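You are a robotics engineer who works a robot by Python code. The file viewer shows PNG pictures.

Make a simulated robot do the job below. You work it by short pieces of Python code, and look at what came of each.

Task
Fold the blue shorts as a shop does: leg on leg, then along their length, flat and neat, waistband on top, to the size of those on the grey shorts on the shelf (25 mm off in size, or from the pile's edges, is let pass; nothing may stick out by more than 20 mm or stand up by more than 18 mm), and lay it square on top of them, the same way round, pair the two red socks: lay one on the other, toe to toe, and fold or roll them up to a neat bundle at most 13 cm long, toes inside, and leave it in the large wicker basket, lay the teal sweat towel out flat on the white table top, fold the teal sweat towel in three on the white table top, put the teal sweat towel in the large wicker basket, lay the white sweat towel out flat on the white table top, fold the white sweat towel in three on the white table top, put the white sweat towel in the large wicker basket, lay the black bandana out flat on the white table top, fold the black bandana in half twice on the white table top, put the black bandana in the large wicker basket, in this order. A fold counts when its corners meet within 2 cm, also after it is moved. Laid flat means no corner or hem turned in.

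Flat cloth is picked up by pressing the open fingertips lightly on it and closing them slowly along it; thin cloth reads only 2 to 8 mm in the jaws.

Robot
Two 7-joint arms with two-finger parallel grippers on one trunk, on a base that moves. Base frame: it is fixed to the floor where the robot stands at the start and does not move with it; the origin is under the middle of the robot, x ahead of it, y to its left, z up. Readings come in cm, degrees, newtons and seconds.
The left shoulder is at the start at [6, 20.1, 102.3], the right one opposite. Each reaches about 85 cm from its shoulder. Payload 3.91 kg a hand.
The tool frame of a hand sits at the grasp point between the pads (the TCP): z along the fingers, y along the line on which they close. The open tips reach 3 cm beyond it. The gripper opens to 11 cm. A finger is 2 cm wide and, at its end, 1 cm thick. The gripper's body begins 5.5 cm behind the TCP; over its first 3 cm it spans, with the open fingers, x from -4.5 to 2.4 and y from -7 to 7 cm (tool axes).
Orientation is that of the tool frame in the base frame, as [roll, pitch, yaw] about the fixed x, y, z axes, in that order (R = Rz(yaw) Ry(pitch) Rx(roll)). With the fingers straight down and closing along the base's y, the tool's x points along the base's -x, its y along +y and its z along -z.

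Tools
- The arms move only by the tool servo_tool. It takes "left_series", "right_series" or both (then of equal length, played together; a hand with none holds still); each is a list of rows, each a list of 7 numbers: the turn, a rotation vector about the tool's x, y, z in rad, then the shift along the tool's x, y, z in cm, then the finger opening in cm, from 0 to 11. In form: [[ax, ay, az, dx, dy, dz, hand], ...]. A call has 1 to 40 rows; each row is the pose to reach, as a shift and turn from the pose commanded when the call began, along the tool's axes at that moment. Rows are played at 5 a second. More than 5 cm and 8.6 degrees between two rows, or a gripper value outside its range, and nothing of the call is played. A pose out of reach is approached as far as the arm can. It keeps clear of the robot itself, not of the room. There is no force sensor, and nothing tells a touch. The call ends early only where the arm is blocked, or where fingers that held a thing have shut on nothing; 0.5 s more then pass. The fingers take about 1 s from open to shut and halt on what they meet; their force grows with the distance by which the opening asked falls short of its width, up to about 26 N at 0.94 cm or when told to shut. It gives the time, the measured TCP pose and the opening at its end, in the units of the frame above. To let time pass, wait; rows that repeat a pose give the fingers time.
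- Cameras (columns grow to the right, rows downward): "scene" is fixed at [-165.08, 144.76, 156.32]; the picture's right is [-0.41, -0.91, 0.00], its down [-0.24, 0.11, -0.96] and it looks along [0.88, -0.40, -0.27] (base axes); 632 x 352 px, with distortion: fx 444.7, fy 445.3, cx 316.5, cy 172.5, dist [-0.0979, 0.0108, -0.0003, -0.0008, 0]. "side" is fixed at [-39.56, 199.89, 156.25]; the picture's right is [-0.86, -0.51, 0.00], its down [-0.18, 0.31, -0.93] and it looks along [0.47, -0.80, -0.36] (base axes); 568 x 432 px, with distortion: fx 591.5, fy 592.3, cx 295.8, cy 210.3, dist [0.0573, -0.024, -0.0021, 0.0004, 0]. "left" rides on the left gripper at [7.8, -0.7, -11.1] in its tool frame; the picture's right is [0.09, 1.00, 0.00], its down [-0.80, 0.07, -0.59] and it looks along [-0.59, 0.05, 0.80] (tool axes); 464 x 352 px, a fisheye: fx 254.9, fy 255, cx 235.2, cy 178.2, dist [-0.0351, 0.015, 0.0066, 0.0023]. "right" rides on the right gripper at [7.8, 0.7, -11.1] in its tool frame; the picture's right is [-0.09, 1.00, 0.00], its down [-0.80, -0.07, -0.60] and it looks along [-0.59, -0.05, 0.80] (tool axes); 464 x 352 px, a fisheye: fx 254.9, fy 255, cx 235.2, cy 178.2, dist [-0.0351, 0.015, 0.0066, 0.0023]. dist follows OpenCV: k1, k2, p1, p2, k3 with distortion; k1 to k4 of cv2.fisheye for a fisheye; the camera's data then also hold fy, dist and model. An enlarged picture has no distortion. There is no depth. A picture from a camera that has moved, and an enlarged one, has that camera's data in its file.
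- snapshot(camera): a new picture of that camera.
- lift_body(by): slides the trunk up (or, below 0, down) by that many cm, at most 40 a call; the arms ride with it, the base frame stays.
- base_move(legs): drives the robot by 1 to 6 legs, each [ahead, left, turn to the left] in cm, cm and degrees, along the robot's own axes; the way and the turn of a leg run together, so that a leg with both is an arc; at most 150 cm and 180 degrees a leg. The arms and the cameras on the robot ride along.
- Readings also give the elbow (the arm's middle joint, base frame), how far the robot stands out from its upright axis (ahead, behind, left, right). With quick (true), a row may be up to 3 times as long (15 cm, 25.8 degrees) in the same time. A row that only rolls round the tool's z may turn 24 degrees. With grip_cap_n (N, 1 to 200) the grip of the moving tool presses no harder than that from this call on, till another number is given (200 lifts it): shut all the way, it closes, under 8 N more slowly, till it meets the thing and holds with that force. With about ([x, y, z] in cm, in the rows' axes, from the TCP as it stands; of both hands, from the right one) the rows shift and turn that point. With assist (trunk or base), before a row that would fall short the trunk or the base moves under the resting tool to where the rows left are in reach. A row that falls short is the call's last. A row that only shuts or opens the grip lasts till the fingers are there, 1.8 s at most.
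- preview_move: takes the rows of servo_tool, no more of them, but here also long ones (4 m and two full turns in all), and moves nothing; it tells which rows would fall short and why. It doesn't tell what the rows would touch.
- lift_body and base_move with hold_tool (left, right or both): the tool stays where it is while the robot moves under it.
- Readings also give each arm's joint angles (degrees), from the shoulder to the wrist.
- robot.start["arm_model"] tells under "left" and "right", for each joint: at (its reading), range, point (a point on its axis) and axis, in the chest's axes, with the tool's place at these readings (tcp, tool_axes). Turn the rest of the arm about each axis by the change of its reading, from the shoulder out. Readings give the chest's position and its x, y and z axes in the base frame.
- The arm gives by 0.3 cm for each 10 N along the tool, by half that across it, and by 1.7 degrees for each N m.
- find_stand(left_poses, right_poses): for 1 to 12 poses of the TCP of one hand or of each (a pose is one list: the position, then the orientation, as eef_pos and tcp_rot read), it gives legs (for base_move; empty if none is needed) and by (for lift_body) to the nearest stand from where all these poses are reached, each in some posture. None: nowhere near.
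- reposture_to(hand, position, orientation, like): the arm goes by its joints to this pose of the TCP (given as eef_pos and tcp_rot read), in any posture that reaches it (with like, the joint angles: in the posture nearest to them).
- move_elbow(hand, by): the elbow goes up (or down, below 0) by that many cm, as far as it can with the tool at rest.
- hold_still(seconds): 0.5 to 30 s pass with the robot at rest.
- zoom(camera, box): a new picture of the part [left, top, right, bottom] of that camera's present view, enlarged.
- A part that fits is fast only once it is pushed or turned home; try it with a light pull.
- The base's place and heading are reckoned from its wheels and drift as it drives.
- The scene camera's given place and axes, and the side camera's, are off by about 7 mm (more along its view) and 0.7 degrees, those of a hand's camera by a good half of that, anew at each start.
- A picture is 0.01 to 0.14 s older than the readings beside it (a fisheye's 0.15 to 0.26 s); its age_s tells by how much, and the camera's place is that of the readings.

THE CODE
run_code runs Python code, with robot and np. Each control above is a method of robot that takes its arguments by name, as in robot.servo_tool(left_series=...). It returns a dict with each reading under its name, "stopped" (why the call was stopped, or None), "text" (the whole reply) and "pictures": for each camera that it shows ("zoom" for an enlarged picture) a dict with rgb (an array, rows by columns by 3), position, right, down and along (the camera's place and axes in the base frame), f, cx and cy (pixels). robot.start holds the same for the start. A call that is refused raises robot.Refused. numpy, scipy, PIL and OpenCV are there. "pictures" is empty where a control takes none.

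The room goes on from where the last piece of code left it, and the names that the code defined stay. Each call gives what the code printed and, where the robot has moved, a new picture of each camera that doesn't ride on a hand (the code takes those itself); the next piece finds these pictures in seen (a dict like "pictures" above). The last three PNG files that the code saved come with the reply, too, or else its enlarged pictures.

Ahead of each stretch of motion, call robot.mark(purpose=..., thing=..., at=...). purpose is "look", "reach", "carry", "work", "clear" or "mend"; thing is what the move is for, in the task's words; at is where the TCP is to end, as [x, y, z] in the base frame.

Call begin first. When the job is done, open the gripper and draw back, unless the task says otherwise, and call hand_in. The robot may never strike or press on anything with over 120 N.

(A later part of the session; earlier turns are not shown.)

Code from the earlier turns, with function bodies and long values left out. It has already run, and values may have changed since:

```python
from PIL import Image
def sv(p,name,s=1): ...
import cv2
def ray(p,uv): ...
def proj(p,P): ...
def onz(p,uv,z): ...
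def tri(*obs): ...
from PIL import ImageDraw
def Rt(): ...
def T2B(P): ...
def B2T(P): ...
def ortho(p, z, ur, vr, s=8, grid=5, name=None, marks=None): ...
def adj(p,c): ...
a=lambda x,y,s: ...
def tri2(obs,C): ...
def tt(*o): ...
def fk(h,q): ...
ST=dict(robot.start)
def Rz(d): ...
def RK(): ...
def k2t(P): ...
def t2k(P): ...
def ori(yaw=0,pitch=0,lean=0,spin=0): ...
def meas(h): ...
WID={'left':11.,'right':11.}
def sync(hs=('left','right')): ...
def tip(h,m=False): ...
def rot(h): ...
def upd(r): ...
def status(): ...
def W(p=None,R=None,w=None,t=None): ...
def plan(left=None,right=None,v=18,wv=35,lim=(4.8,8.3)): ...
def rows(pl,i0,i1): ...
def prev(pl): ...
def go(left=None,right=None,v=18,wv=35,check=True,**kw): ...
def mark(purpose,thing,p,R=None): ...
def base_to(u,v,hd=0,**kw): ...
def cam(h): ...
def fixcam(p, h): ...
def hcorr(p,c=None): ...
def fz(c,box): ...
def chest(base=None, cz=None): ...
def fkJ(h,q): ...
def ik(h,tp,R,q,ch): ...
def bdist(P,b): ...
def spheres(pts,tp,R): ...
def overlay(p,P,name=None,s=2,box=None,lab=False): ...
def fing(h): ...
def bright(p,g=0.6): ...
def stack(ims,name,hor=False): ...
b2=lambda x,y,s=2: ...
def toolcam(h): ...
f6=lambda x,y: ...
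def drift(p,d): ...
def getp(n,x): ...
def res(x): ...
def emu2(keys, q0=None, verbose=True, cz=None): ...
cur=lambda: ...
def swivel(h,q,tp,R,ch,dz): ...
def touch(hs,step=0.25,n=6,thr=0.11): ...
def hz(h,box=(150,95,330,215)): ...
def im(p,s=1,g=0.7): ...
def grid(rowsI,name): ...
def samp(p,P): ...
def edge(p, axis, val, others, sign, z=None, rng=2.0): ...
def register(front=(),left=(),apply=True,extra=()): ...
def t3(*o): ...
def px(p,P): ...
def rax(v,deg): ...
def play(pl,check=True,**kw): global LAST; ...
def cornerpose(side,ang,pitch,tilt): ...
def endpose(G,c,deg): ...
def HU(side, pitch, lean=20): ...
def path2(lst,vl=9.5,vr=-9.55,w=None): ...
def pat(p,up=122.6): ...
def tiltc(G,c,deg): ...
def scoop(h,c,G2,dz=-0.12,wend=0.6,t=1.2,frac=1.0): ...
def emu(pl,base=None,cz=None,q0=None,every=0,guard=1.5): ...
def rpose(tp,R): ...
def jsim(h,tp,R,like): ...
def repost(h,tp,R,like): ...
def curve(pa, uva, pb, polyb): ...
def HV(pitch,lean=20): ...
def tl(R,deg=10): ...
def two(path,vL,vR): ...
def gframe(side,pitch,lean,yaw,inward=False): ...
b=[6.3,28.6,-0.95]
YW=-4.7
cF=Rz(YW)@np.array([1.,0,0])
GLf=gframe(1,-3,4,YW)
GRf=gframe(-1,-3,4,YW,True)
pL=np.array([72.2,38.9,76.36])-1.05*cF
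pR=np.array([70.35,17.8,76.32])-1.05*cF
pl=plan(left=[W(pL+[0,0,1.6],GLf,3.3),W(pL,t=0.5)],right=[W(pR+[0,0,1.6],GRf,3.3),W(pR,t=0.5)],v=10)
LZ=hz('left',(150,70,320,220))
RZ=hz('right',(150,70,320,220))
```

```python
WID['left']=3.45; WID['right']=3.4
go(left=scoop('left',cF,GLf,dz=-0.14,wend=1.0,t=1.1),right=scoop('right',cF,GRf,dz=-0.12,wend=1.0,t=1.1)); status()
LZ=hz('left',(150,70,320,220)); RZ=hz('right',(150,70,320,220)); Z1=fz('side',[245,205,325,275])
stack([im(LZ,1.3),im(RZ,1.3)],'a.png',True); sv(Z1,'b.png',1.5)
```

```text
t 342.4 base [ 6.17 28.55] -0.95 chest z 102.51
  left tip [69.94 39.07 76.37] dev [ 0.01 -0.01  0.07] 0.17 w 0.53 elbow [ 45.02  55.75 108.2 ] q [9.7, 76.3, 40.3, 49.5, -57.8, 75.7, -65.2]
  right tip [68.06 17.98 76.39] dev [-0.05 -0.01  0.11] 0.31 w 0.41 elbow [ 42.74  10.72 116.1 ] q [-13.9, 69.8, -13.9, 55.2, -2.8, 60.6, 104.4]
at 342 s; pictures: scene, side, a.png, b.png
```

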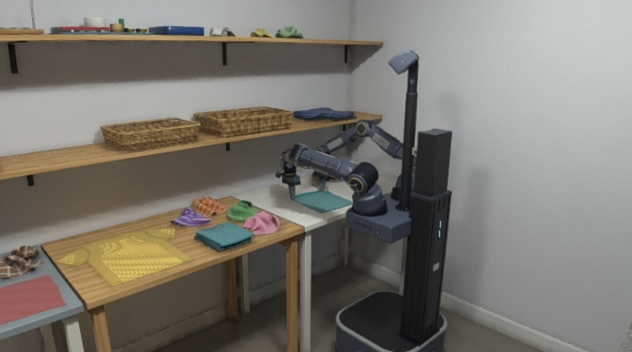

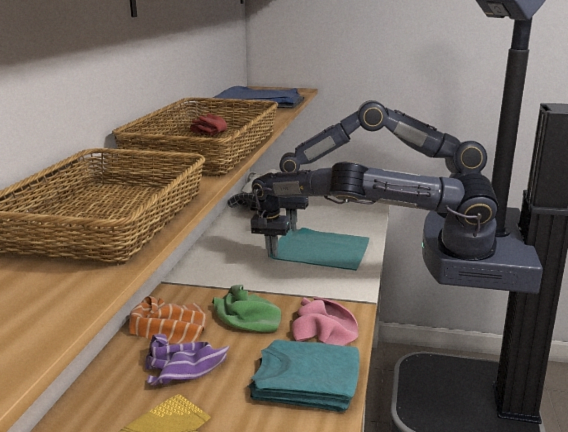

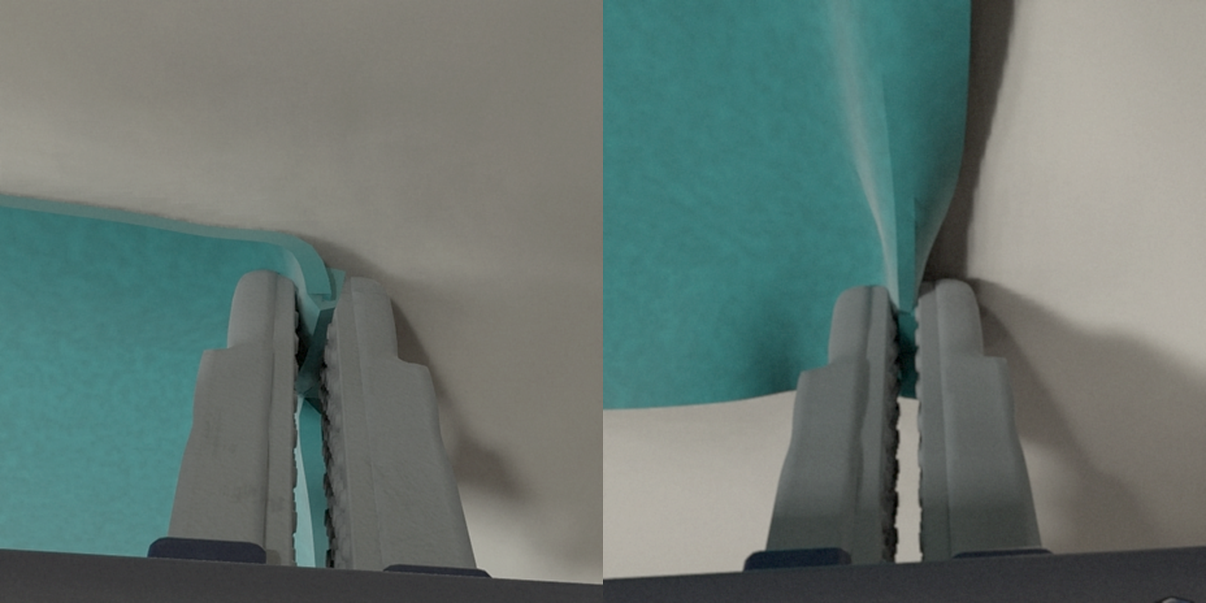

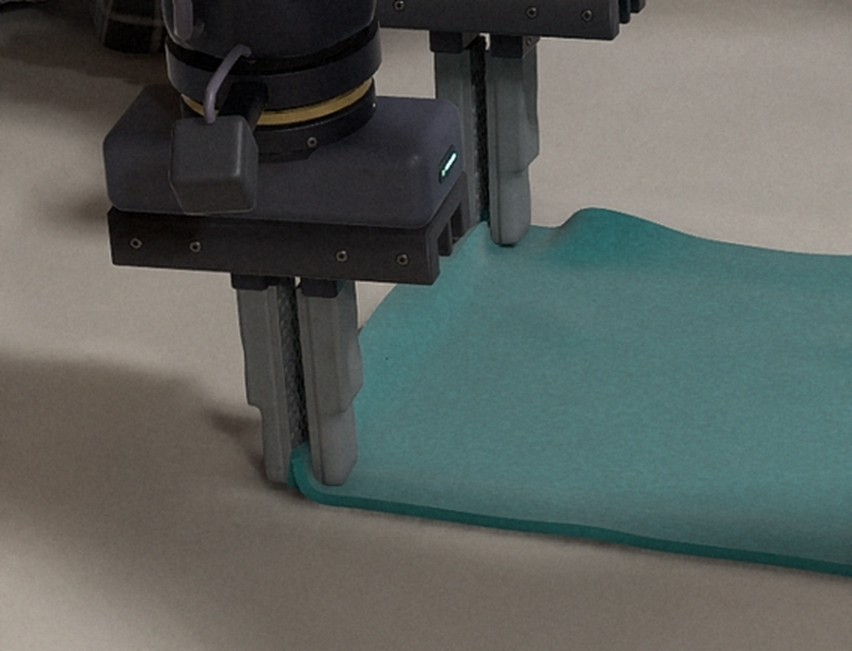

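```python
Z1=fz('side',[255,205,385,290])
def tealmask(rgb):
    r,g,b_=[rgb[...,i].astype(int) for i in range(3)]; return (g-r>14)
def outline(p,z,ur,vr,maskf,s=20):
    O=np.array(ortho(p,z,ur,vr,s,0)); m=maskf(O); return m,(lambda i:ur[1]-i/s),(lambda j:vr[1]-j/s)
def uext(p,z,vs,ur,maskf,s=20):
    out=[]
    for v in vs:
        m,fu,_=outline(p,z,ur,(v-0.15,v+0.15),maskf,s); k=np.where(m.mean(1)>0.5)[0]
        out.append((v,round(fu(k[-1]),2),round(fu(k[0]),2)) if len(k) else (v,None,None))
    return out
print(uext(Z1,76.45,[20,25,30,35,40],(37,60),tealmask))
nL=np.array([43.3,41.2,0]); nR=np.array([41.4,20.1,0])
def arc(h,n,pts):
    G0=rot(h); return [W(n+d*cF+[0,0,z],gframe(1 if h=='left' else -1,p,4,YW,h=='right')) for d,z,p in pts]
print((tip('left')-nL)@cF,(tip('right')-nR)@cF, np.cross(cF,tip('left')-nL)[2],np.cross(cF,tip('right')-nR)[2])
pts=[(25.3,80,5),(22.3,83.2,16),(18.5,83.4,27),(15.2,81,35),(13.3,78.3,38)]
pl=plan(left=arc('left',nL,pts),right=arc('right',nR,pts),v=10,wv=25); emu(pl,every=3,guard=1.2)
```

```text
[(20, np.float64(41.25), np.float64(60.0)), (25, np.float64(41.5), np.float64(60.0)), (30, np.float64(41.8), np.float64(60.0)), (35, np.float64(42.3), np.float64(60.0)), (40, np.float64(42.95), np.float64(60.0))]
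26.71627904889035 26.791110918231237 0.07575690972670701 0.07985383515820965
   0 [69.79 39.09 76.94] [ 10.  75.  41.  52. -58.  74. -64.] [ 45.  56. 109.] 0.0
   3 [67.64 39.19 81.4 ] [ 15.  62.  41.  74. -63.  62. -53.] [ 42.  60. 115.] 0.0
   6 [63.32 39.55 83.36] [ 18.  49.  37.  99. -77.  43. -33.] [ 37.  63. 121.] 0.0
   9 [58.74 39.93 81.31] [  18.   46.   31.  118. -117.   35.    8.] [ 36.  63. 122.] 0.0
   12 [56.56 40.11 78.3 ] [  23.   52.   33.  124. -137.   43.   23.] [ 38.  65. 119.] 0.0
left rows 13 q [  23.   52.   33.  124. -137.   43.   23.] elbow [ 38.  65. 119.] wrist [42. 43. 97.] err 0.05 {'shelf': 3.4, 'table': 5.3, 'bfront': 6.1, 'bright': 6.3}
   0 [67.95 17.99 76.92] [-14.  69. -14.  57.  -3.  59. 104.] [ 43.  11. 117.] 0.0
   3 [65.73 18.09 81.4 ] [-21.  56. -17.  77.  -6.  42. 108.] [ 38.  11. 124.] 0.0
   6 [61.42 18.45 83.36] [-34.  47. -26. 101. -11.  18. 117.] [ 33.  13. 129.] 0.0
   9 [56.84 18.83 81.31] [-50.  53. -41. 119. -10.  -9. 126.] [ 30.  20. 129.] 0.0
   12 [54.66 19.01 78.3 ] [-53.  62. -43. 124.  -4. -23. 128.] [ 30.  25. 126.] 0.0
right rows 13 q [-53.  62. -43. 124.  -4. -23. 128.] elbow [ 30.  25. 126.] wrist [40. 19. 97.] err 0.02 {'shelf': 3.8, 'table': 5.2}
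arm-arm 8.8
at 342 s; pictures: 492_zoom.png
```

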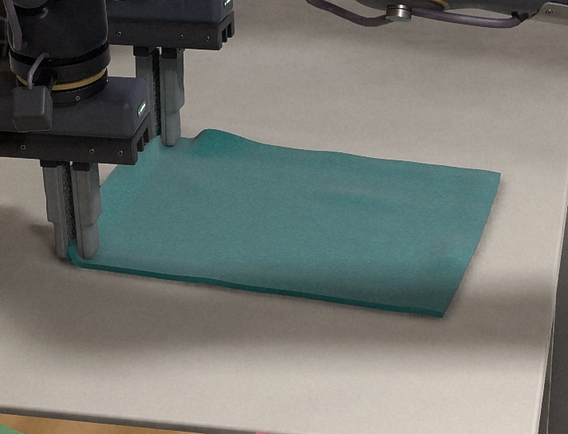

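```python
nL=np.array([43.1,41.25,0]); nR=np.array([41.25,20.15,0])
pts=[(25.3,80,5),(22.3,83.2,15),(18.5,83.4,25),(15.2,81,32),(13.4,78.2,35)]
pl=plan(left=arc('left',nL,pts),right=arc('right',nR,pts),v=9,wv=22); emu(pl,guard=1.2)
mark('work','teal sweat towel',nL+13.4*cF+[0,0,78.2],gframe(1,35,4,YW))
play(pl); status()
Z1=fz('side',[275,205,385,290]); L25=cam('left'); R25=cam('right')
sv(Z1,'a.png',2); stack([im(L25,1.5),im(R25,1.5)],'b.png',True)
print(uext(Z1,76.45,[20,25,30,35,40],(37,50),tealmask))
```

```text
left rows 14 q [  22.   51.   32.  122. -131.   40.   18.] elbow [ 37.  64. 119.] wrist [43. 43. 97.] err 0.04 {'shelf': 3.4, 'table': 5.8, 'bfront': 6.0, 'bright': 6.1}
right rows 14 q [-51.  59. -41. 123.  -6. -18. 127.] elbow [ 31.  23. 126.] wrist [41. 19. 97.] err 0.02 {'shelf': 3.8, 'table': 5.7}
arm-arm 8.8
t 345.8 base [ 6.17 28.55] -0.95 chest z 102.51
  left tip [56.41 40.14 78.2 ] dev [-0.04 -0.01 -0.  ] 0.09 w 0.52 elbow [ 37.24  65.   118.7 ] q [23.2, 51.6, 34.3, 122.5, -130.1, 42.3, 16.6]
  right tip [54.59 19.07 78.22] dev [-0.01  0.02  0.02] 0.22 w 0.35 elbow [ 30.37  23.04 126.6 ] q [-51.0, 59.1, -40.8, 122.7, -7.0, -18.1, 127.6]
[(20, np.float64(41.25), np.float64(46.3)), (25, np.float64(41.5), np.float64(47.0)), (30, np.float64(41.8), np.float64(50.0)), (35, np.float64(42.3), np.float64(50.0)), (40, np.float64(42.9), np.float64(50.0))]
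at 346 s; pictures: scene, side, a.png, b.png
```

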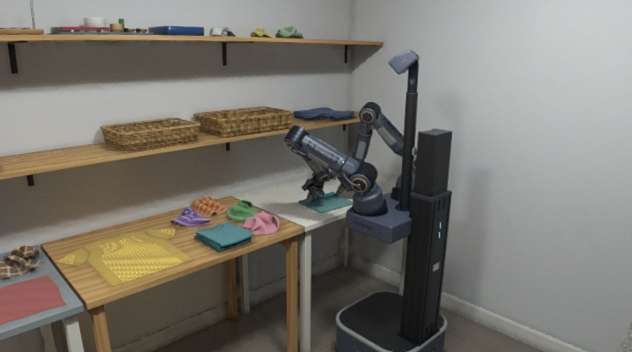

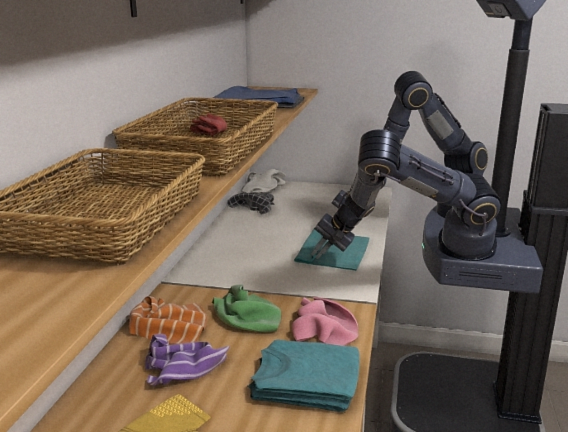

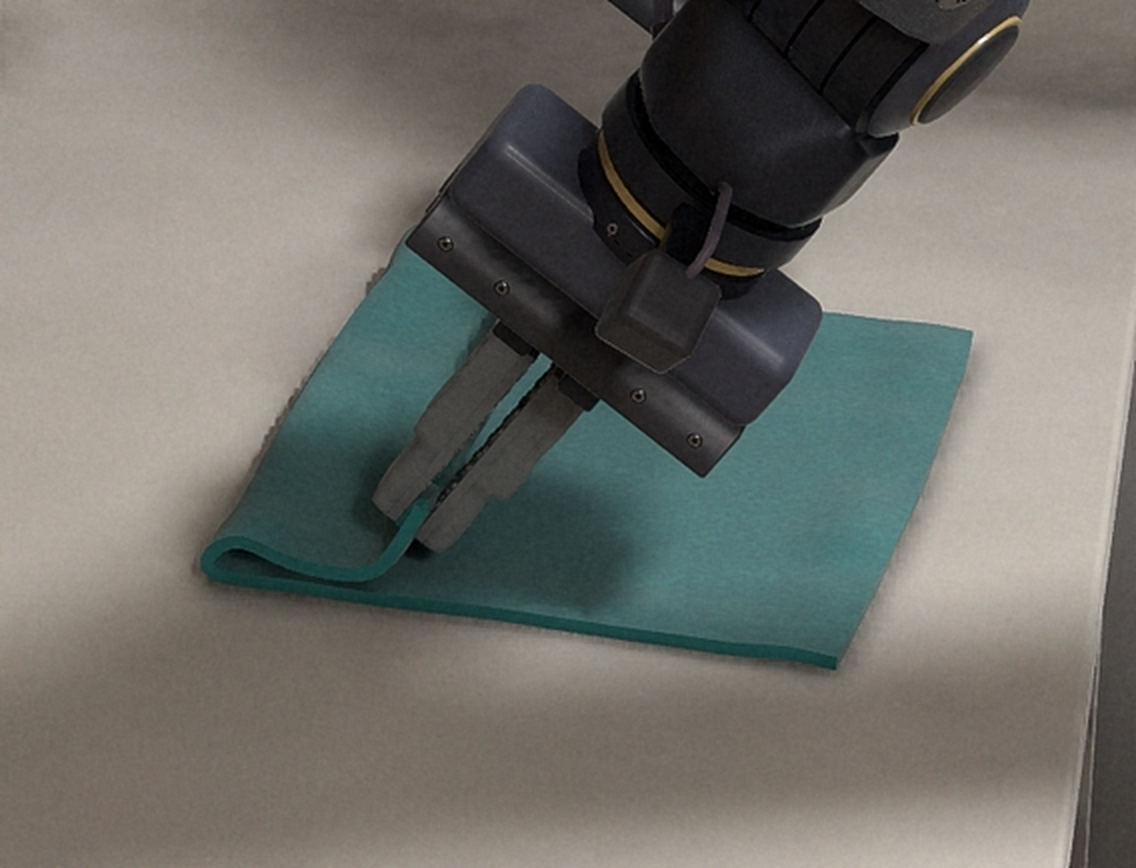

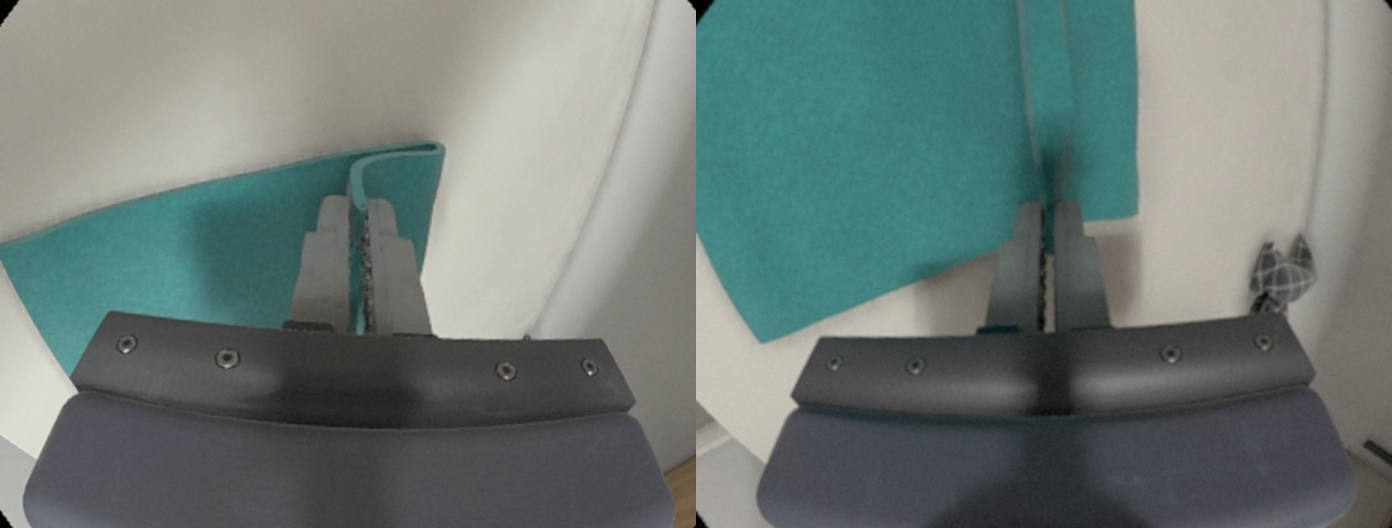

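```python
for nm,p,uv,z in [('apexL side',Z1,b2(201,562),76.9),('nearL side',Z1,b2(836,657),76.45),('apexL hand',L25,b2(444,148,1.5),76.9),('apexR hand',R25,b2(1139-696,215,1.5),76.9),('nearR hand',R25,b2(762-696,342,1.5),76.45),('nearR side',Z1,b2(972,332),76.45)]:
    P=B2T(onz(p,[uv],z))[0]; print(nm,P.round(2),(P@cF).round(2),np.cross(cF,P)[2].round(2))
```

```text
apexL side [62.56 41.29 76.9 ] 58.97 46.28
nearL side [43.38 43.03 76.45] 39.71 46.44
apexL hand [62.63 41.33 76.9 ] 59.03 46.32
apexR hand [61.29 16.11 76.9 ] 59.76 21.08
nearR hand [41.27 18.96 76.45] 39.57 22.28
nearR side [41.25 18.73 76.45] 39.57 22.04
at 346 s; pictures: none, as the robot has not moved
```

```python
pL=tip('left')+0.8*cF+[0,0,-0.2]; pR=tip('right')-0.5*cF+[0,0,-0.3]
def rel(p,h,sg=1):
    G=rot(h); s=1 if h=='left' else -1
    return [W(p,t=0.6),W(p+sg*0.3*cF+[0,0,0.65],None,2.8,0.7),W(p-sg*4.2*cF+[0,0,1.2],None,3.3,0.7),W(p-sg*9*cF+[0,0,5],gframe(s,sg*15,4,YW,h=='right'),3.3,0.8)]
pl=plan(left=rel(pL,'left'),right=rel(pR,'right'),v=10); emu(pl,guard=1.2)
mark('clear','teal sweat towel',pL-9*cF+[0,0,5],gframe(1,15,4,YW))
play(pl); status()
Z1=fz('side',[275,205,385,290]); L25=cam('left'); R25=cam('right')
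sv(Z1,'a.png',2); stack([im(L25,1.5),im(R25,1.5)],'b.png',True)
stack([ortho(p,76.9,(38,66),(14,46),18,2) for p in (L25,R25,Z1)],'c.png',True)
```

```text
left rows 16 q [ 20.  36.  37. 124. -75.  39. -21.] elbow [ 31.  64. 126.] wrist [ 42.  43. 106.] err 0.05 {'table': 5.6}
right rows 16 q [-50.  38. -32. 127. -11.  13. 126.] elbow [ 25.  14. 133.] wrist [ 39.  19. 106.] err 0.03 {'table': 5.4}
arm-arm 8.7
t 349.5 base [ 6.17 28.55] -0.95 chest z 102.51
  left tip [48.28 40.83 83.02] dev [0.   0.   0.02] 0.14 w 3.31 elbow [ 31.14  63.94 126.1 ] q [20.3, 35.4, 37.7, 124.6, -75.2, 38.8, -20.8]
  right tip [45.13 19.86 82.99] dev [-0.01  0.03  0.09] 0.18 w 3.31 elbow [ 24.85  13.81 133.2 ] q [-51.2, 37.5, -33.4, 127.1, -7.4, 12.8, 122.4]
at 349 s; pictures: scene, side, a.png, b.png, c.png
```

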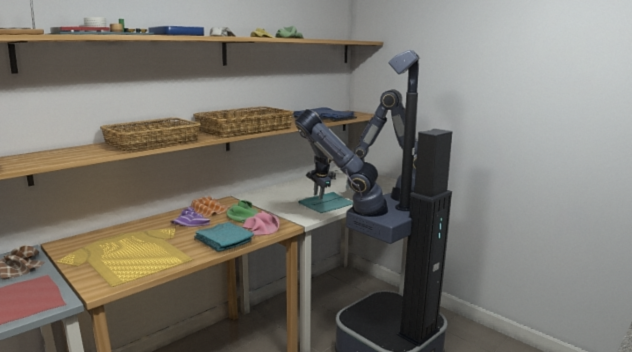

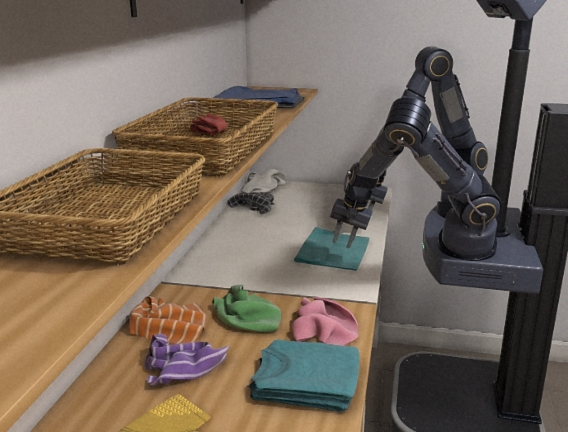

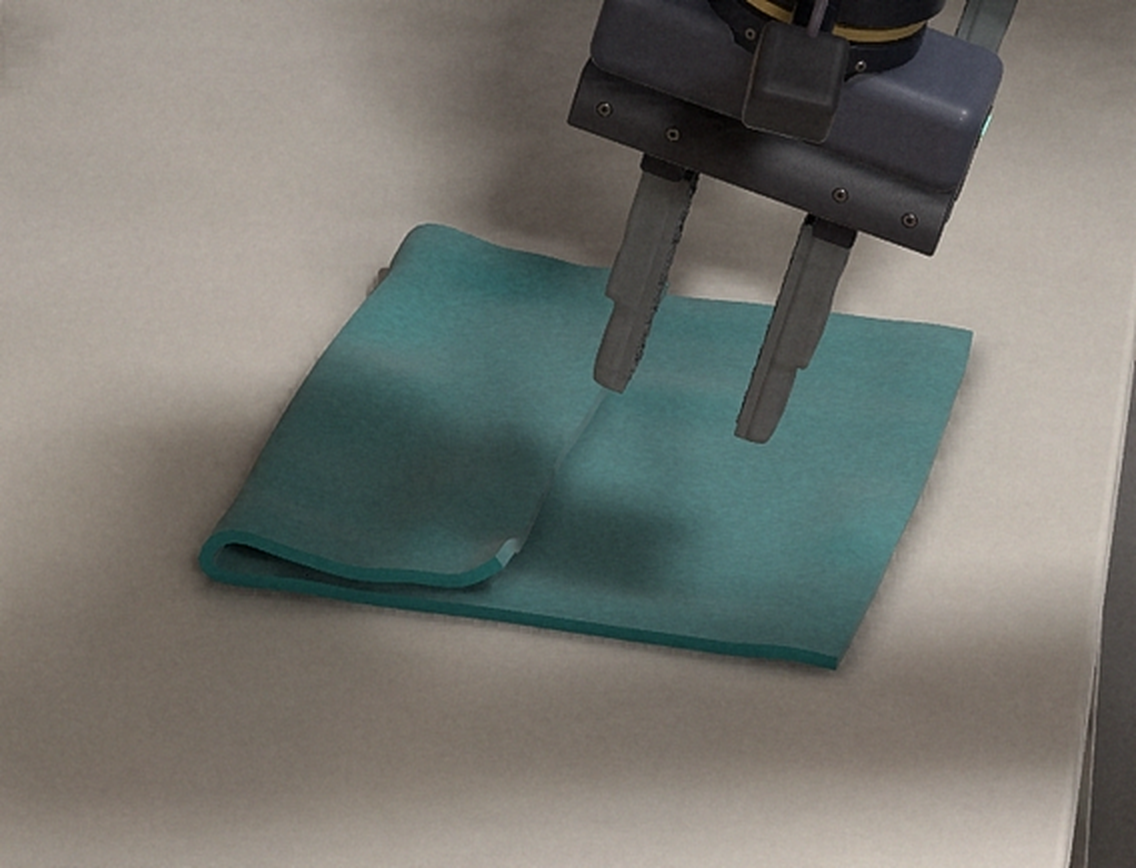

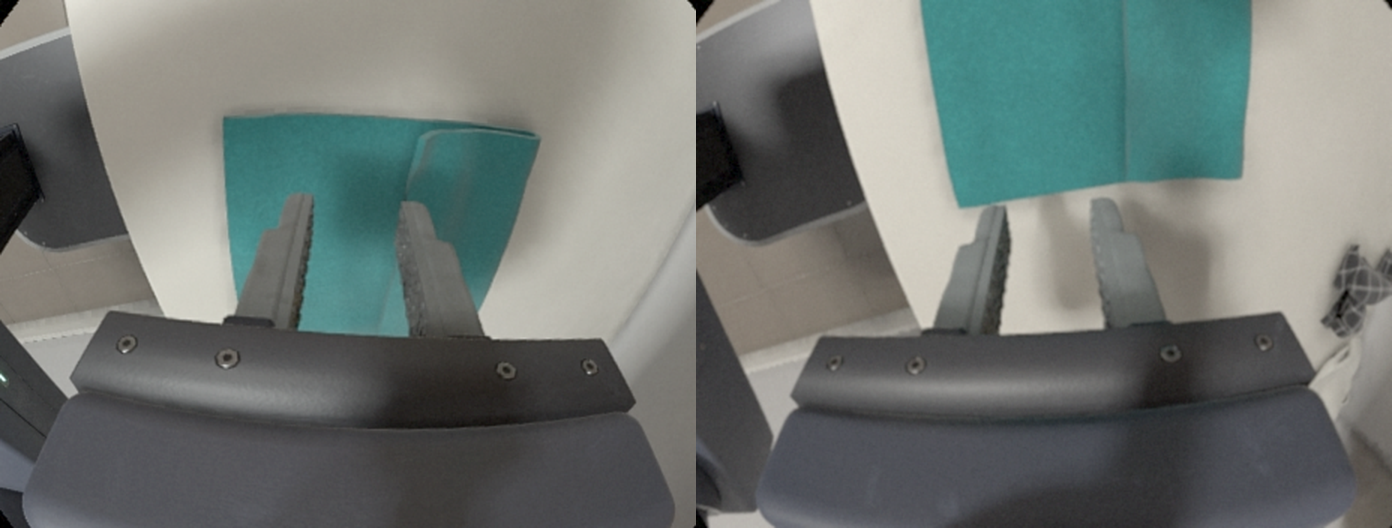

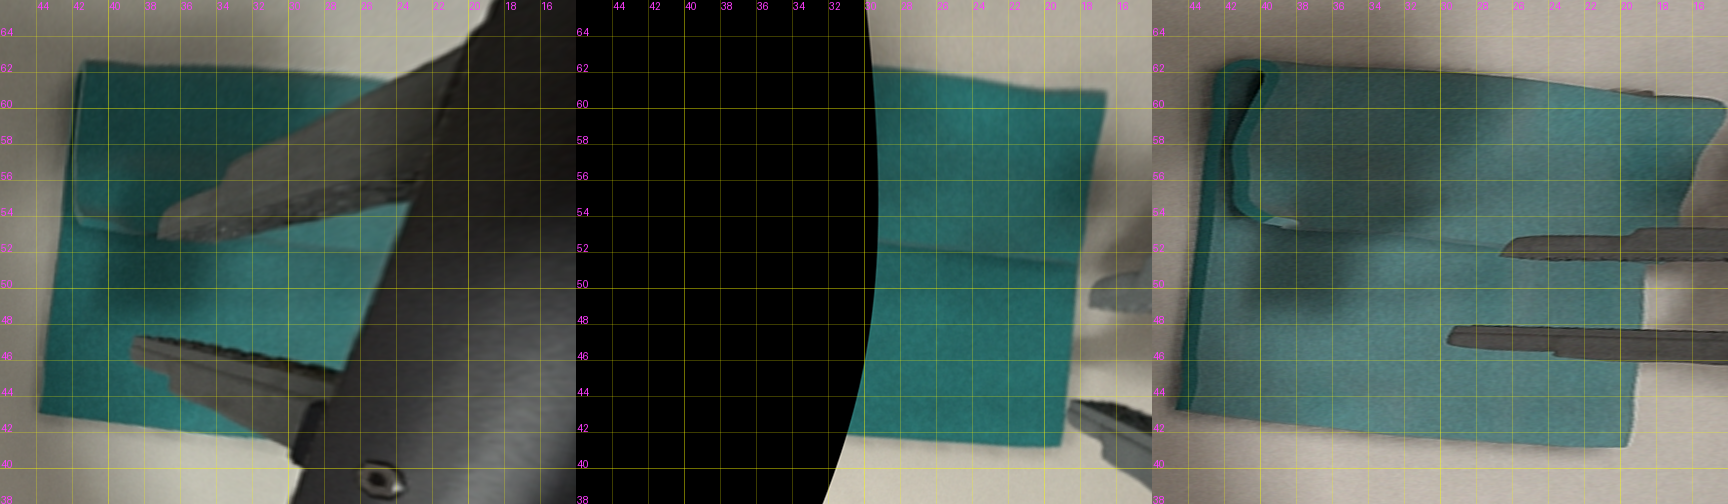

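```python
GLn=gframe(1,3,4,YW); GRn=gframe(-1,3,4,YW,True)
eL_=np.array([43.12,41.55,0]); eR_=np.array([41.27,20.35,0])
pL=eL_+1.05*cF+[0,0,76.3]; pR=eR_+1.05*cF+[0,0,76.27]
pl=plan(left=[W(pL+[0,0,1.6],GLn,3.3),W(pL,t=0.5)],right=[W(pR+[0,0,1.6],GRn,3.3),W(pR,t=0.5)],v=10); emu(pl,guard=2.5)
mark('reach','teal sweat towel',pL,GLn)
play(pl); status()
LZ=hz('left',(150,70,320,220)); RZ=hz('right',(150,70,320,220))
stack([im(LZ,1.3),im(RZ,1.3)],'a.png',True)
```

```text
left rows 8 q [ 21.  46.  33. 123. -74.  41. -23.] elbow [ 36.  64. 122.] wrist [ 43.  43. 100.] err 0.04 {}
right rows 8 q [-36.  47. -21. 123.  -4.  15. 118.] elbow [ 32.  14. 129.] wrist [ 41.  19. 100.] err 0.04 {}
arm-arm 8.8
t 351.8 base [ 6.17 28.55] -0.95 chest z 102.51
  left tip [44.18 41.46 76.32] dev [ 0.01 -0.01  0.02] 0.23 w 3.31 elbow [ 35.45  63.98 121.8 ] q [20.2, 45.7, 32.1, 123.5, -74.2, 40.2, -22.6]
  right tip [42.27 20.3  76.37] dev [-0.05  0.03  0.1 ] 0.19 w 3.31 elbow [ 31.72  13.82 129.3 ] q [-37.0, 46.9, -21.8, 123.6, -3.0, 14.2, 117.3]
at 352 s; pictures: scene, side, a.png
```

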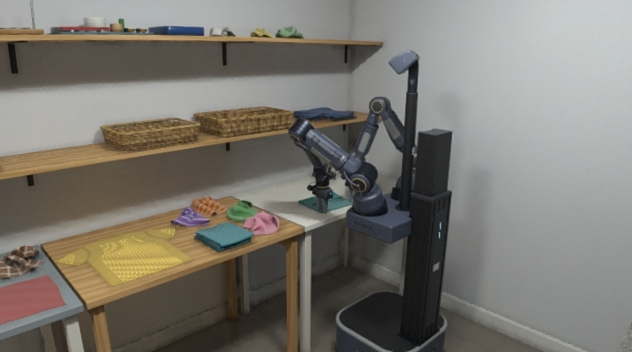

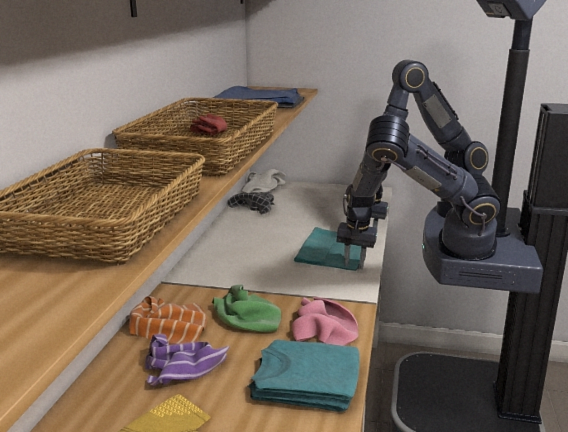

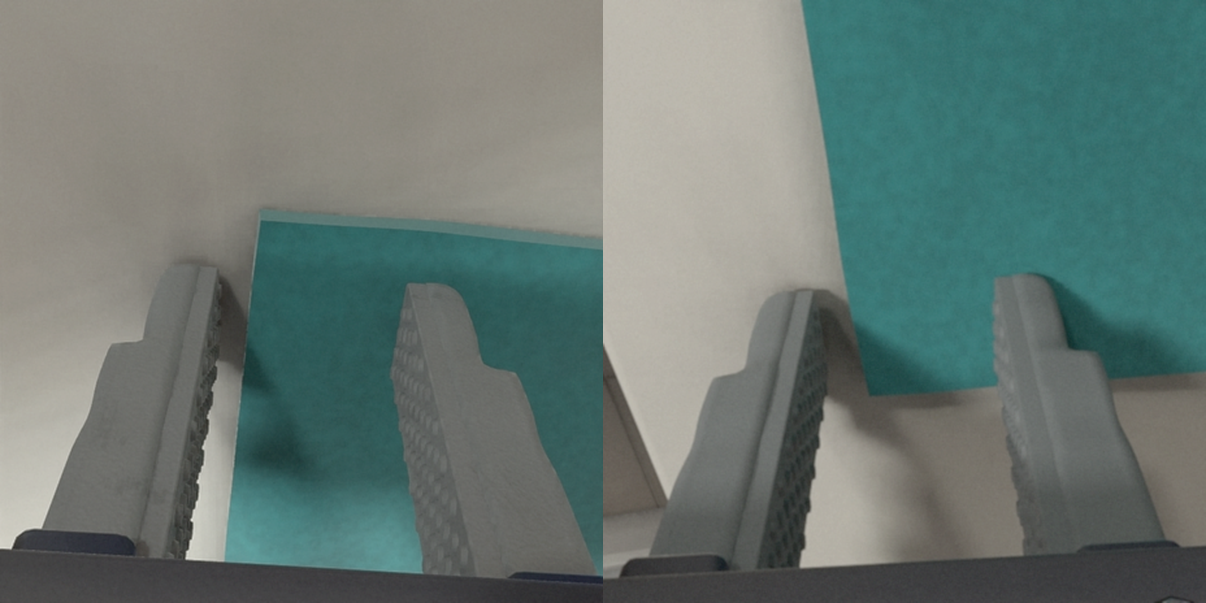

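```python
go(left=scoop('left',-cF,GLn,dz=-0.1,wend=1.0,t=1.1),right=scoop('right',-cF,GRn,dz=-0.1,wend=1.0,t=1.1))
wl,wr=ST['left_opening'] if 'left_opening' in ST else None, None
status()
def wid(h):
    for k in ST:
        if k.startswith(h) and ('open' in k or 'grip' in k): return ST[k]
print(wid('left'),wid('right'))
assert wid('left')>0.22 and wid('right')>0.22
pts=[(3.7,80,-5),(6.8,83.2,-15),(10.6,83.5,-25),(14,81.3,-32),(15.9,78.6,-35)]
pl=plan(left=arc('left',eL_,pts),right=arc('right',eR_,pts),v=9,wv=22); emu(pl,guard=1.2)
mark('work','teal sweat towel',eL_+15.9*cF+[0,0,78.6],gframe(1,-35,4,YW))
play(pl); status()
Z1=fz('side',[275,205,385,290]); L25=cam('left'); R25=cam('right')
sv(Z1,'a.png',2); stack([im(L25,1.5),im(R25,1.5)],'b.png',True)
stack([ortho(p,77,(44,68),(14,46),18,2) for p in (L25,R25,Z1)],'c.png',True)
```

```text
STOPPED: stopped in row 8 (left hand): the held thing left the tool; the commanded pose is now the measured one
t: 354.9
left_eef_pos: [27.31, 54.21, 79.38]
left_tcp_rot: [176.8, 4.2, 106.1]
left_width: 0.49
left_joint angles: [20.3, 46.5, 32.6, 121.0, -72.4, 41.0, -25.4]
left_elbow: [10.3, 71.7, 121.5]
right_eef_pos: [33.31, 33.49, 79.4]
right_tcp_rot: [177.2, -4.2, 107.0]
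right_width: 0.66
right_joint angles: [-33.8, 46.8, -19.6, 121.1, -6.9, 16.4, 119.3]
right_elbow: [25.8, 22.7, 129.0]
left joints allow a turn about the tool's z of: [150.0, -320.0]
right joints allow a turn about the tool's z of: [120.0, -350.0]
trunk travel left (down, up): [-46.9, 12.1]
robot x, y, heading: [-4.45, 27.96, 20.3]
stands out: [44.0, 29.0, 44.0, 30.0]
chest position: [-4.2, 27.93, 102.52]
chest axes: [[0.9379, 0.3468, -0.0018], [-0.3468, 0.9379, -0.0006], [0.0015, 0.0012, 1.0]]
stopped in row 8 (left hand): the held thing left the tool; the commanded pose is now the measured one
Traceback (most recent call last):
  File "code124", line 2, in <module>
    go(left=scoop('left',-cF,GLn,dz=-0.1,wend=1.0,t=1.1),right=scoop('right',-cF,GRn,dz=-0.1,wend=1.0,t=1.1))
    ~~^^^^^^^^^^^^^^^^^^^^^^^^^^^^^^^^^^^^^^^^^^^^^^^^^^^^^^^^^^^^^^^^^^^^^^^^^^^^^^^^^^^^^^^^^^^^^^^^^^^^^^^
  File "code9", line 88, in go
    def go(left=None,right=None,v=18,wv=35,check=True,**kw): return play(plan(left,right,v,wv),check,**kw)
                                                                    ~~~~^^^^^^^^^^^^^^^^^^^^^^^^^^^^^^^^^^
  File "code35", line 17, in play
    print(r['text']); sync(pl.keys()); raise RuntimeError('stopped')
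                                       ^^^^^^^^^^^^^^^^^^^^^^^^^^^^^
RuntimeError: stopped
at 355 s; pictures: scene, side
```

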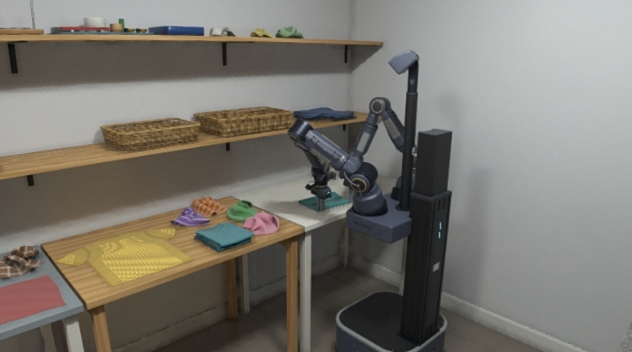

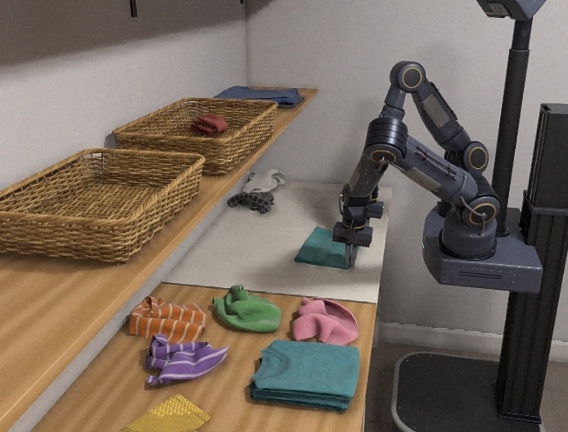

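```python
print(WID); status()
LZ=hz('left',(150,70,320,220)); RZ=hz('right',(150,70,320,220)); Z1=fz('side',[315,210,385,280])
stack([im(LZ,1.3),im(RZ,1.3)],'a.png',True); sv(Z1,'b.png',1.5)
```

```text
{'left': 0.0, 'right': 0.0}
t 354.9 base [ 6.17 28.55] -0.95 chest z 102.52
  left tip [45.43 41.26 76.39] dev [0. 0. 0.] 0.0 w 0.49 elbow [ 35.77  63.96 121.5 ] q [20.3, 46.5, 32.6, 121.0, -72.4, 41.0, -25.4]
  right tip [43.52 20.22 76.41] dev [0. 0. 0.] 0.0 w 0.66 elbow [ 32.45  12.68 129.  ] q [-33.8, 46.8, -19.6, 121.1, -6.9, 16.4, 119.3]
at 355 s; pictures: a.png, b.png
```

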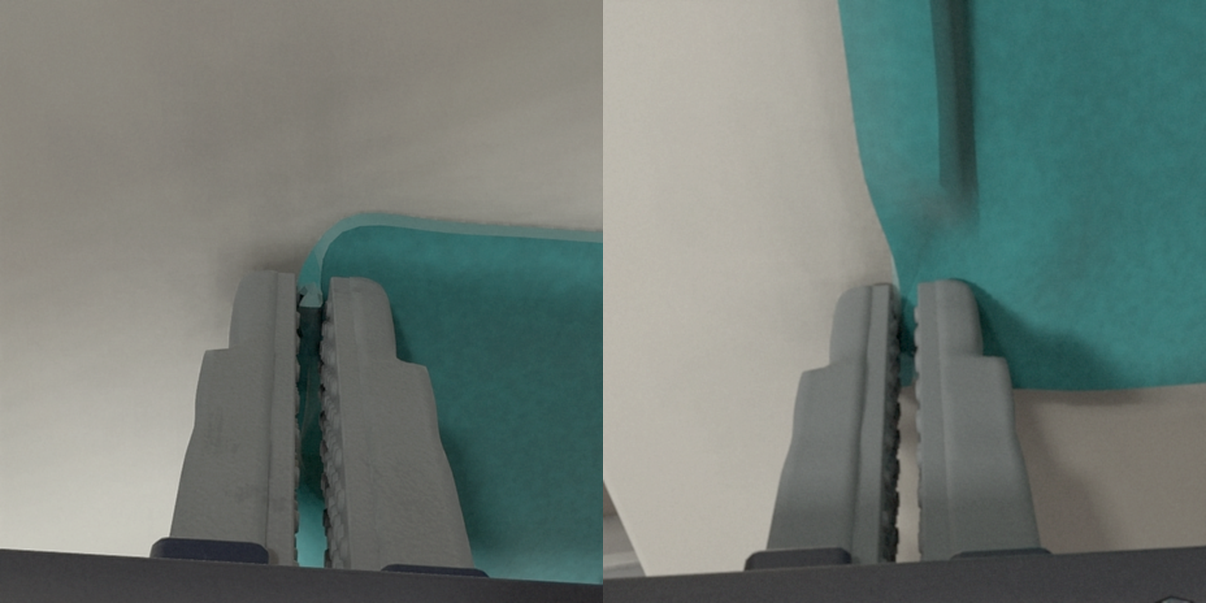

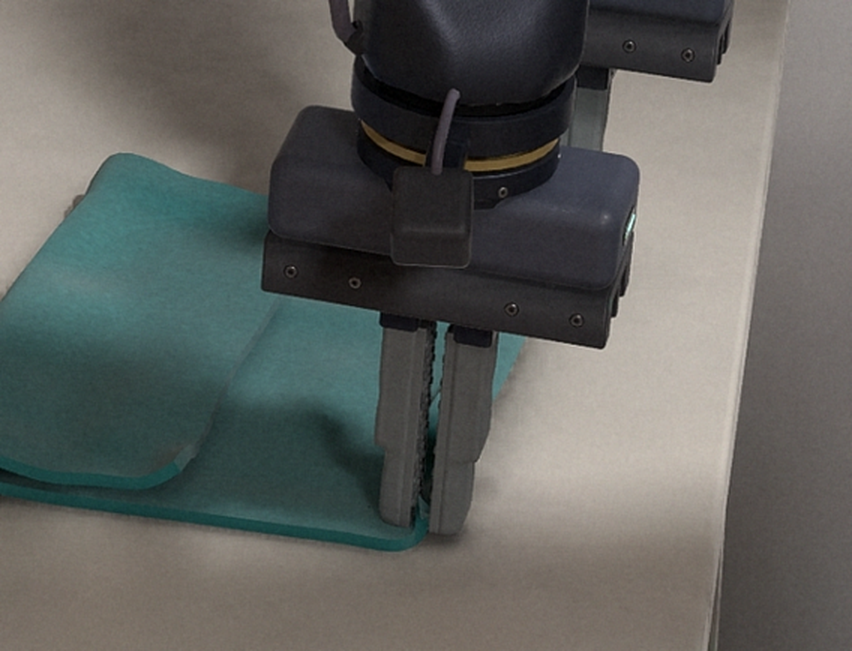

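```python
pts=[(3.7,80,-5),(6.8,83.2,-15),(10.6,83.5,-25),(14,81.3,-32),(15.9,78.6,-35)]
pl=plan(left=[W(w=0,t=0.4)]+arc('left',eL_,pts),right=[W(w=0,t=0.4)]+arc('right',eR_,pts),v=9,wv=22); emu(pl,guard=1.2)
mark('work','teal sweat towel',eL_+15.9*cF+[0,0,78.6],gframe(1,-35,4,YW))
play(pl); status()
Z1=fz('side',[275,205,385,290]); L25=cam('left'); R25=cam('right')
sv(Z1,'a.png',2); stack([im(L25,1.5),im(R25,1.5)],'b.png',True)
stack([ortho(p,77,(44,68),(14,46),18,2) for p in (L25,R25,Z1)],'c.png',True)
```

```text
left rows 15 q [  7.  79.  35.  43. -42. 104. -68.] elbow [ 46.  54. 107.] wrist [72. 41. 98.] err 0.04 {'shelf': 3.4, 'table': 6.2, 'bfront': 6.0, 'bright': 6.2}
right rows 15 q [-11.  74. -10.  49.   2.  93. 105.] elbow [ 44.  10. 113.] wrist [70. 16. 98.] err 0.04 {'shelf': 3.7, 'table': 6.1}
arm-arm 8.8
t 358.9 base [ 6.17 28.55] -0.95 chest z 102.52
  left tip [58.93 40.3  78.54] dev [-0.04  0.05 -0.06] 0.2 w 0.37 elbow [ 45.54  54.05 107.4 ] q [7.3, 78.6, 33.8, 44.0, -40.5, 103.4, -67.6]
  right tip [57.08 19.05 78.62] dev [-0.04 -0.    0.02] 0.28 w 0.37 elbow [ 43.61  10.48 113.8 ] q [-11.7, 73.5, -11.5, 50.4, 3.4, 92.0, 105.0]
at 359 s; pictures: scene, side, a.png, b.png, c.png
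```

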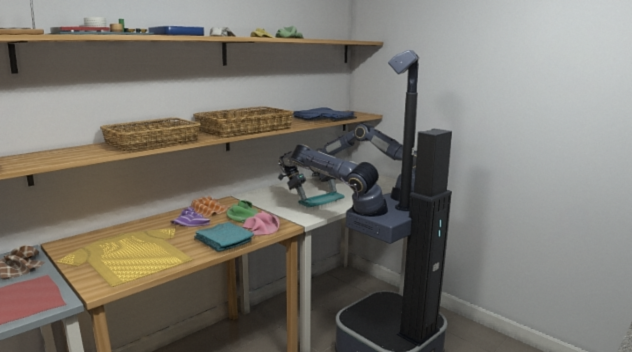

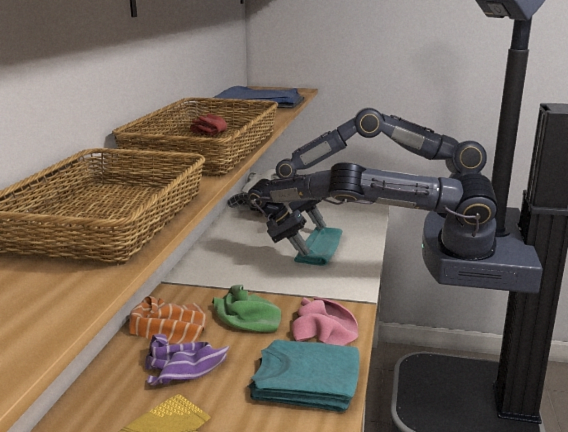

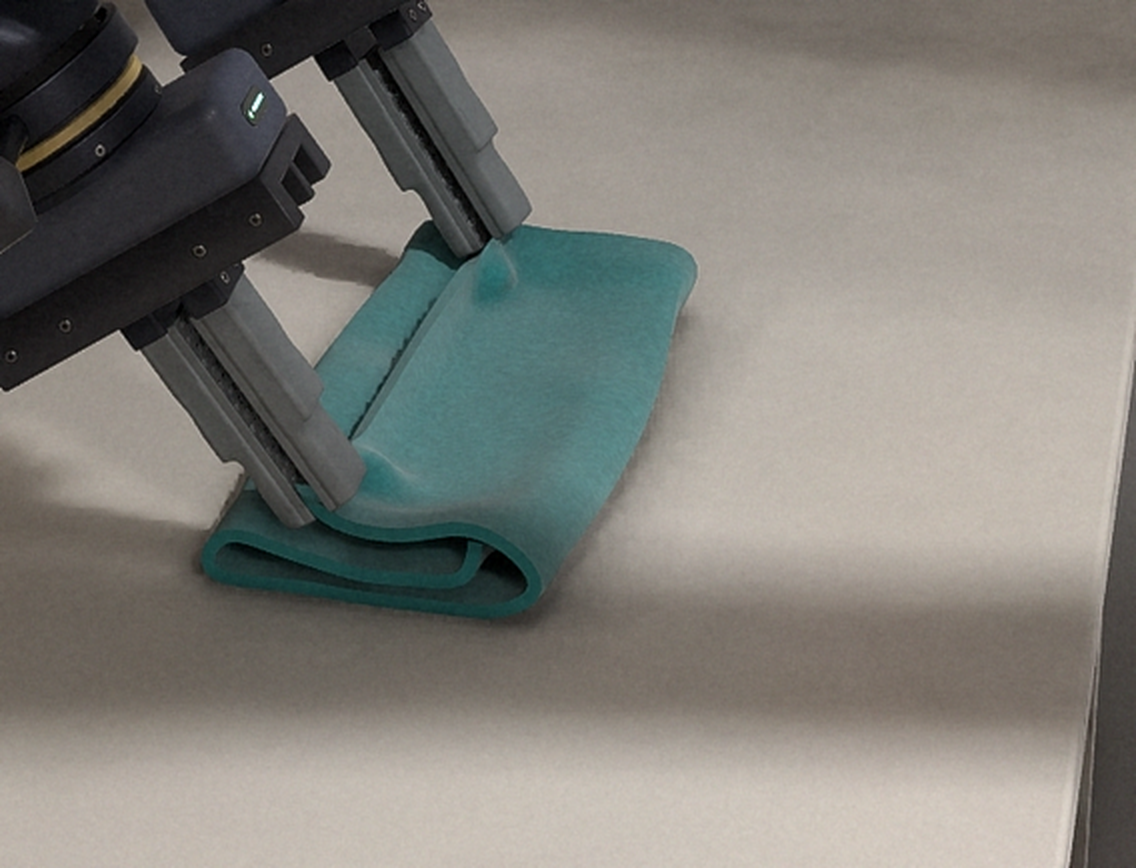

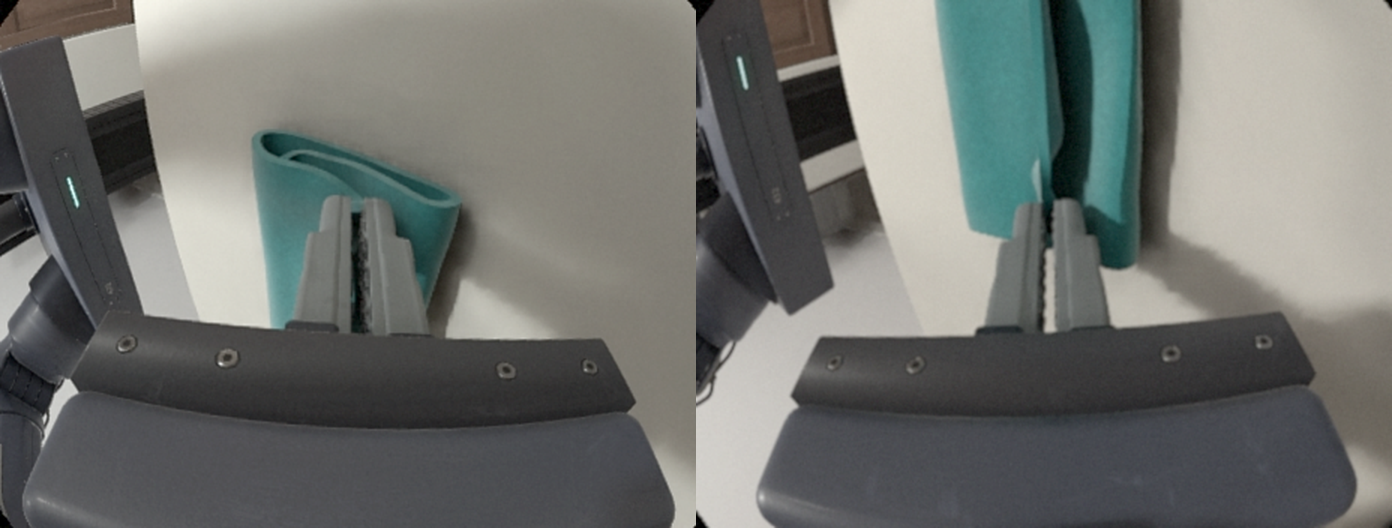

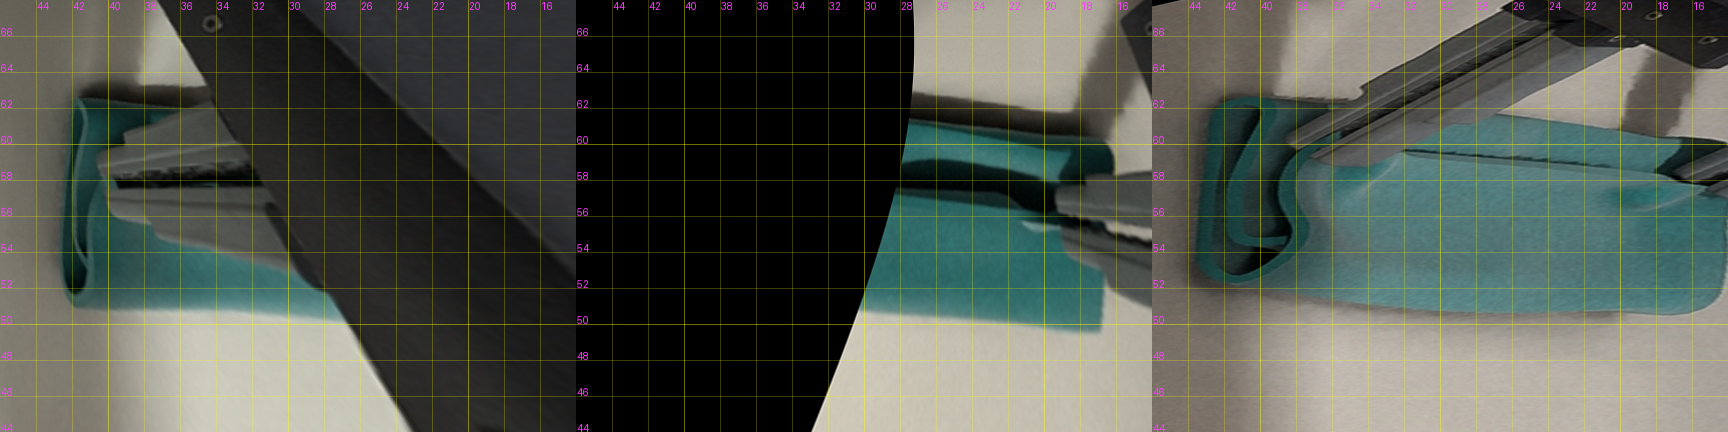

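```python
Z1=fz('side',[290,243,335,272]); LZ=hz('left',(150,65,320,175)); RZ=hz('right',(160,90,310,200))
sv(Z1,'a.png',2); stack([im(LZ,1.6),im(RZ,1.6)],'b.png',True)
def vview(p,v,ur,zr,s=60,name=None,slope=0):
    us=np.arange(ur[1],ur[0],-1/s); zs=np.arange(zr[1],zr[0],-1/s); Zz,U=np.meshgrid(zs,us,indexing='ij')
    P=T2B(np.stack([U.ravel(),v+slope*(U.ravel()-np.mean(ur)),Zz.ravel()],1)); q=proj(p,P).astype(np.float32)
    I=Image.fromarray(cv2.remap(p['rgb'],q[:,0].reshape(U.shape),q[:,1].reshape(U.shape),cv2.INTER_CUBIC)); d=ImageDraw.Draw(I,'RGBA')
    for u in np.arange(np.ceil(ur[0]),ur[1]): x_=(ur[1]-u)*s; d.line([(x_,0),(x_,I.height)],fill=(255,255,0,60)); d.text((x_+1,0),str(int(u)),fill=(255,60,255,255))
    for z in np.arange(np.ceil(zr[0]),zr[1]): y_=(zr[1]-z)*s; d.line([(0,y_),(I.width,y_)],fill=(255,255,0,60)); d.text((1,y_-10),str(int(z)),fill=(255,60,255,255))
    if name: I.save(name)
    return I
stack([vview(Z1,41.9,(50,65),(75,81),70,slope=-0.08),vview(LZ,41.9,(50,65),(75,81),70,slope=-0.08)],'c.png')
```

```text
at 359 s; pictures: a.png, b.png, c.png
```

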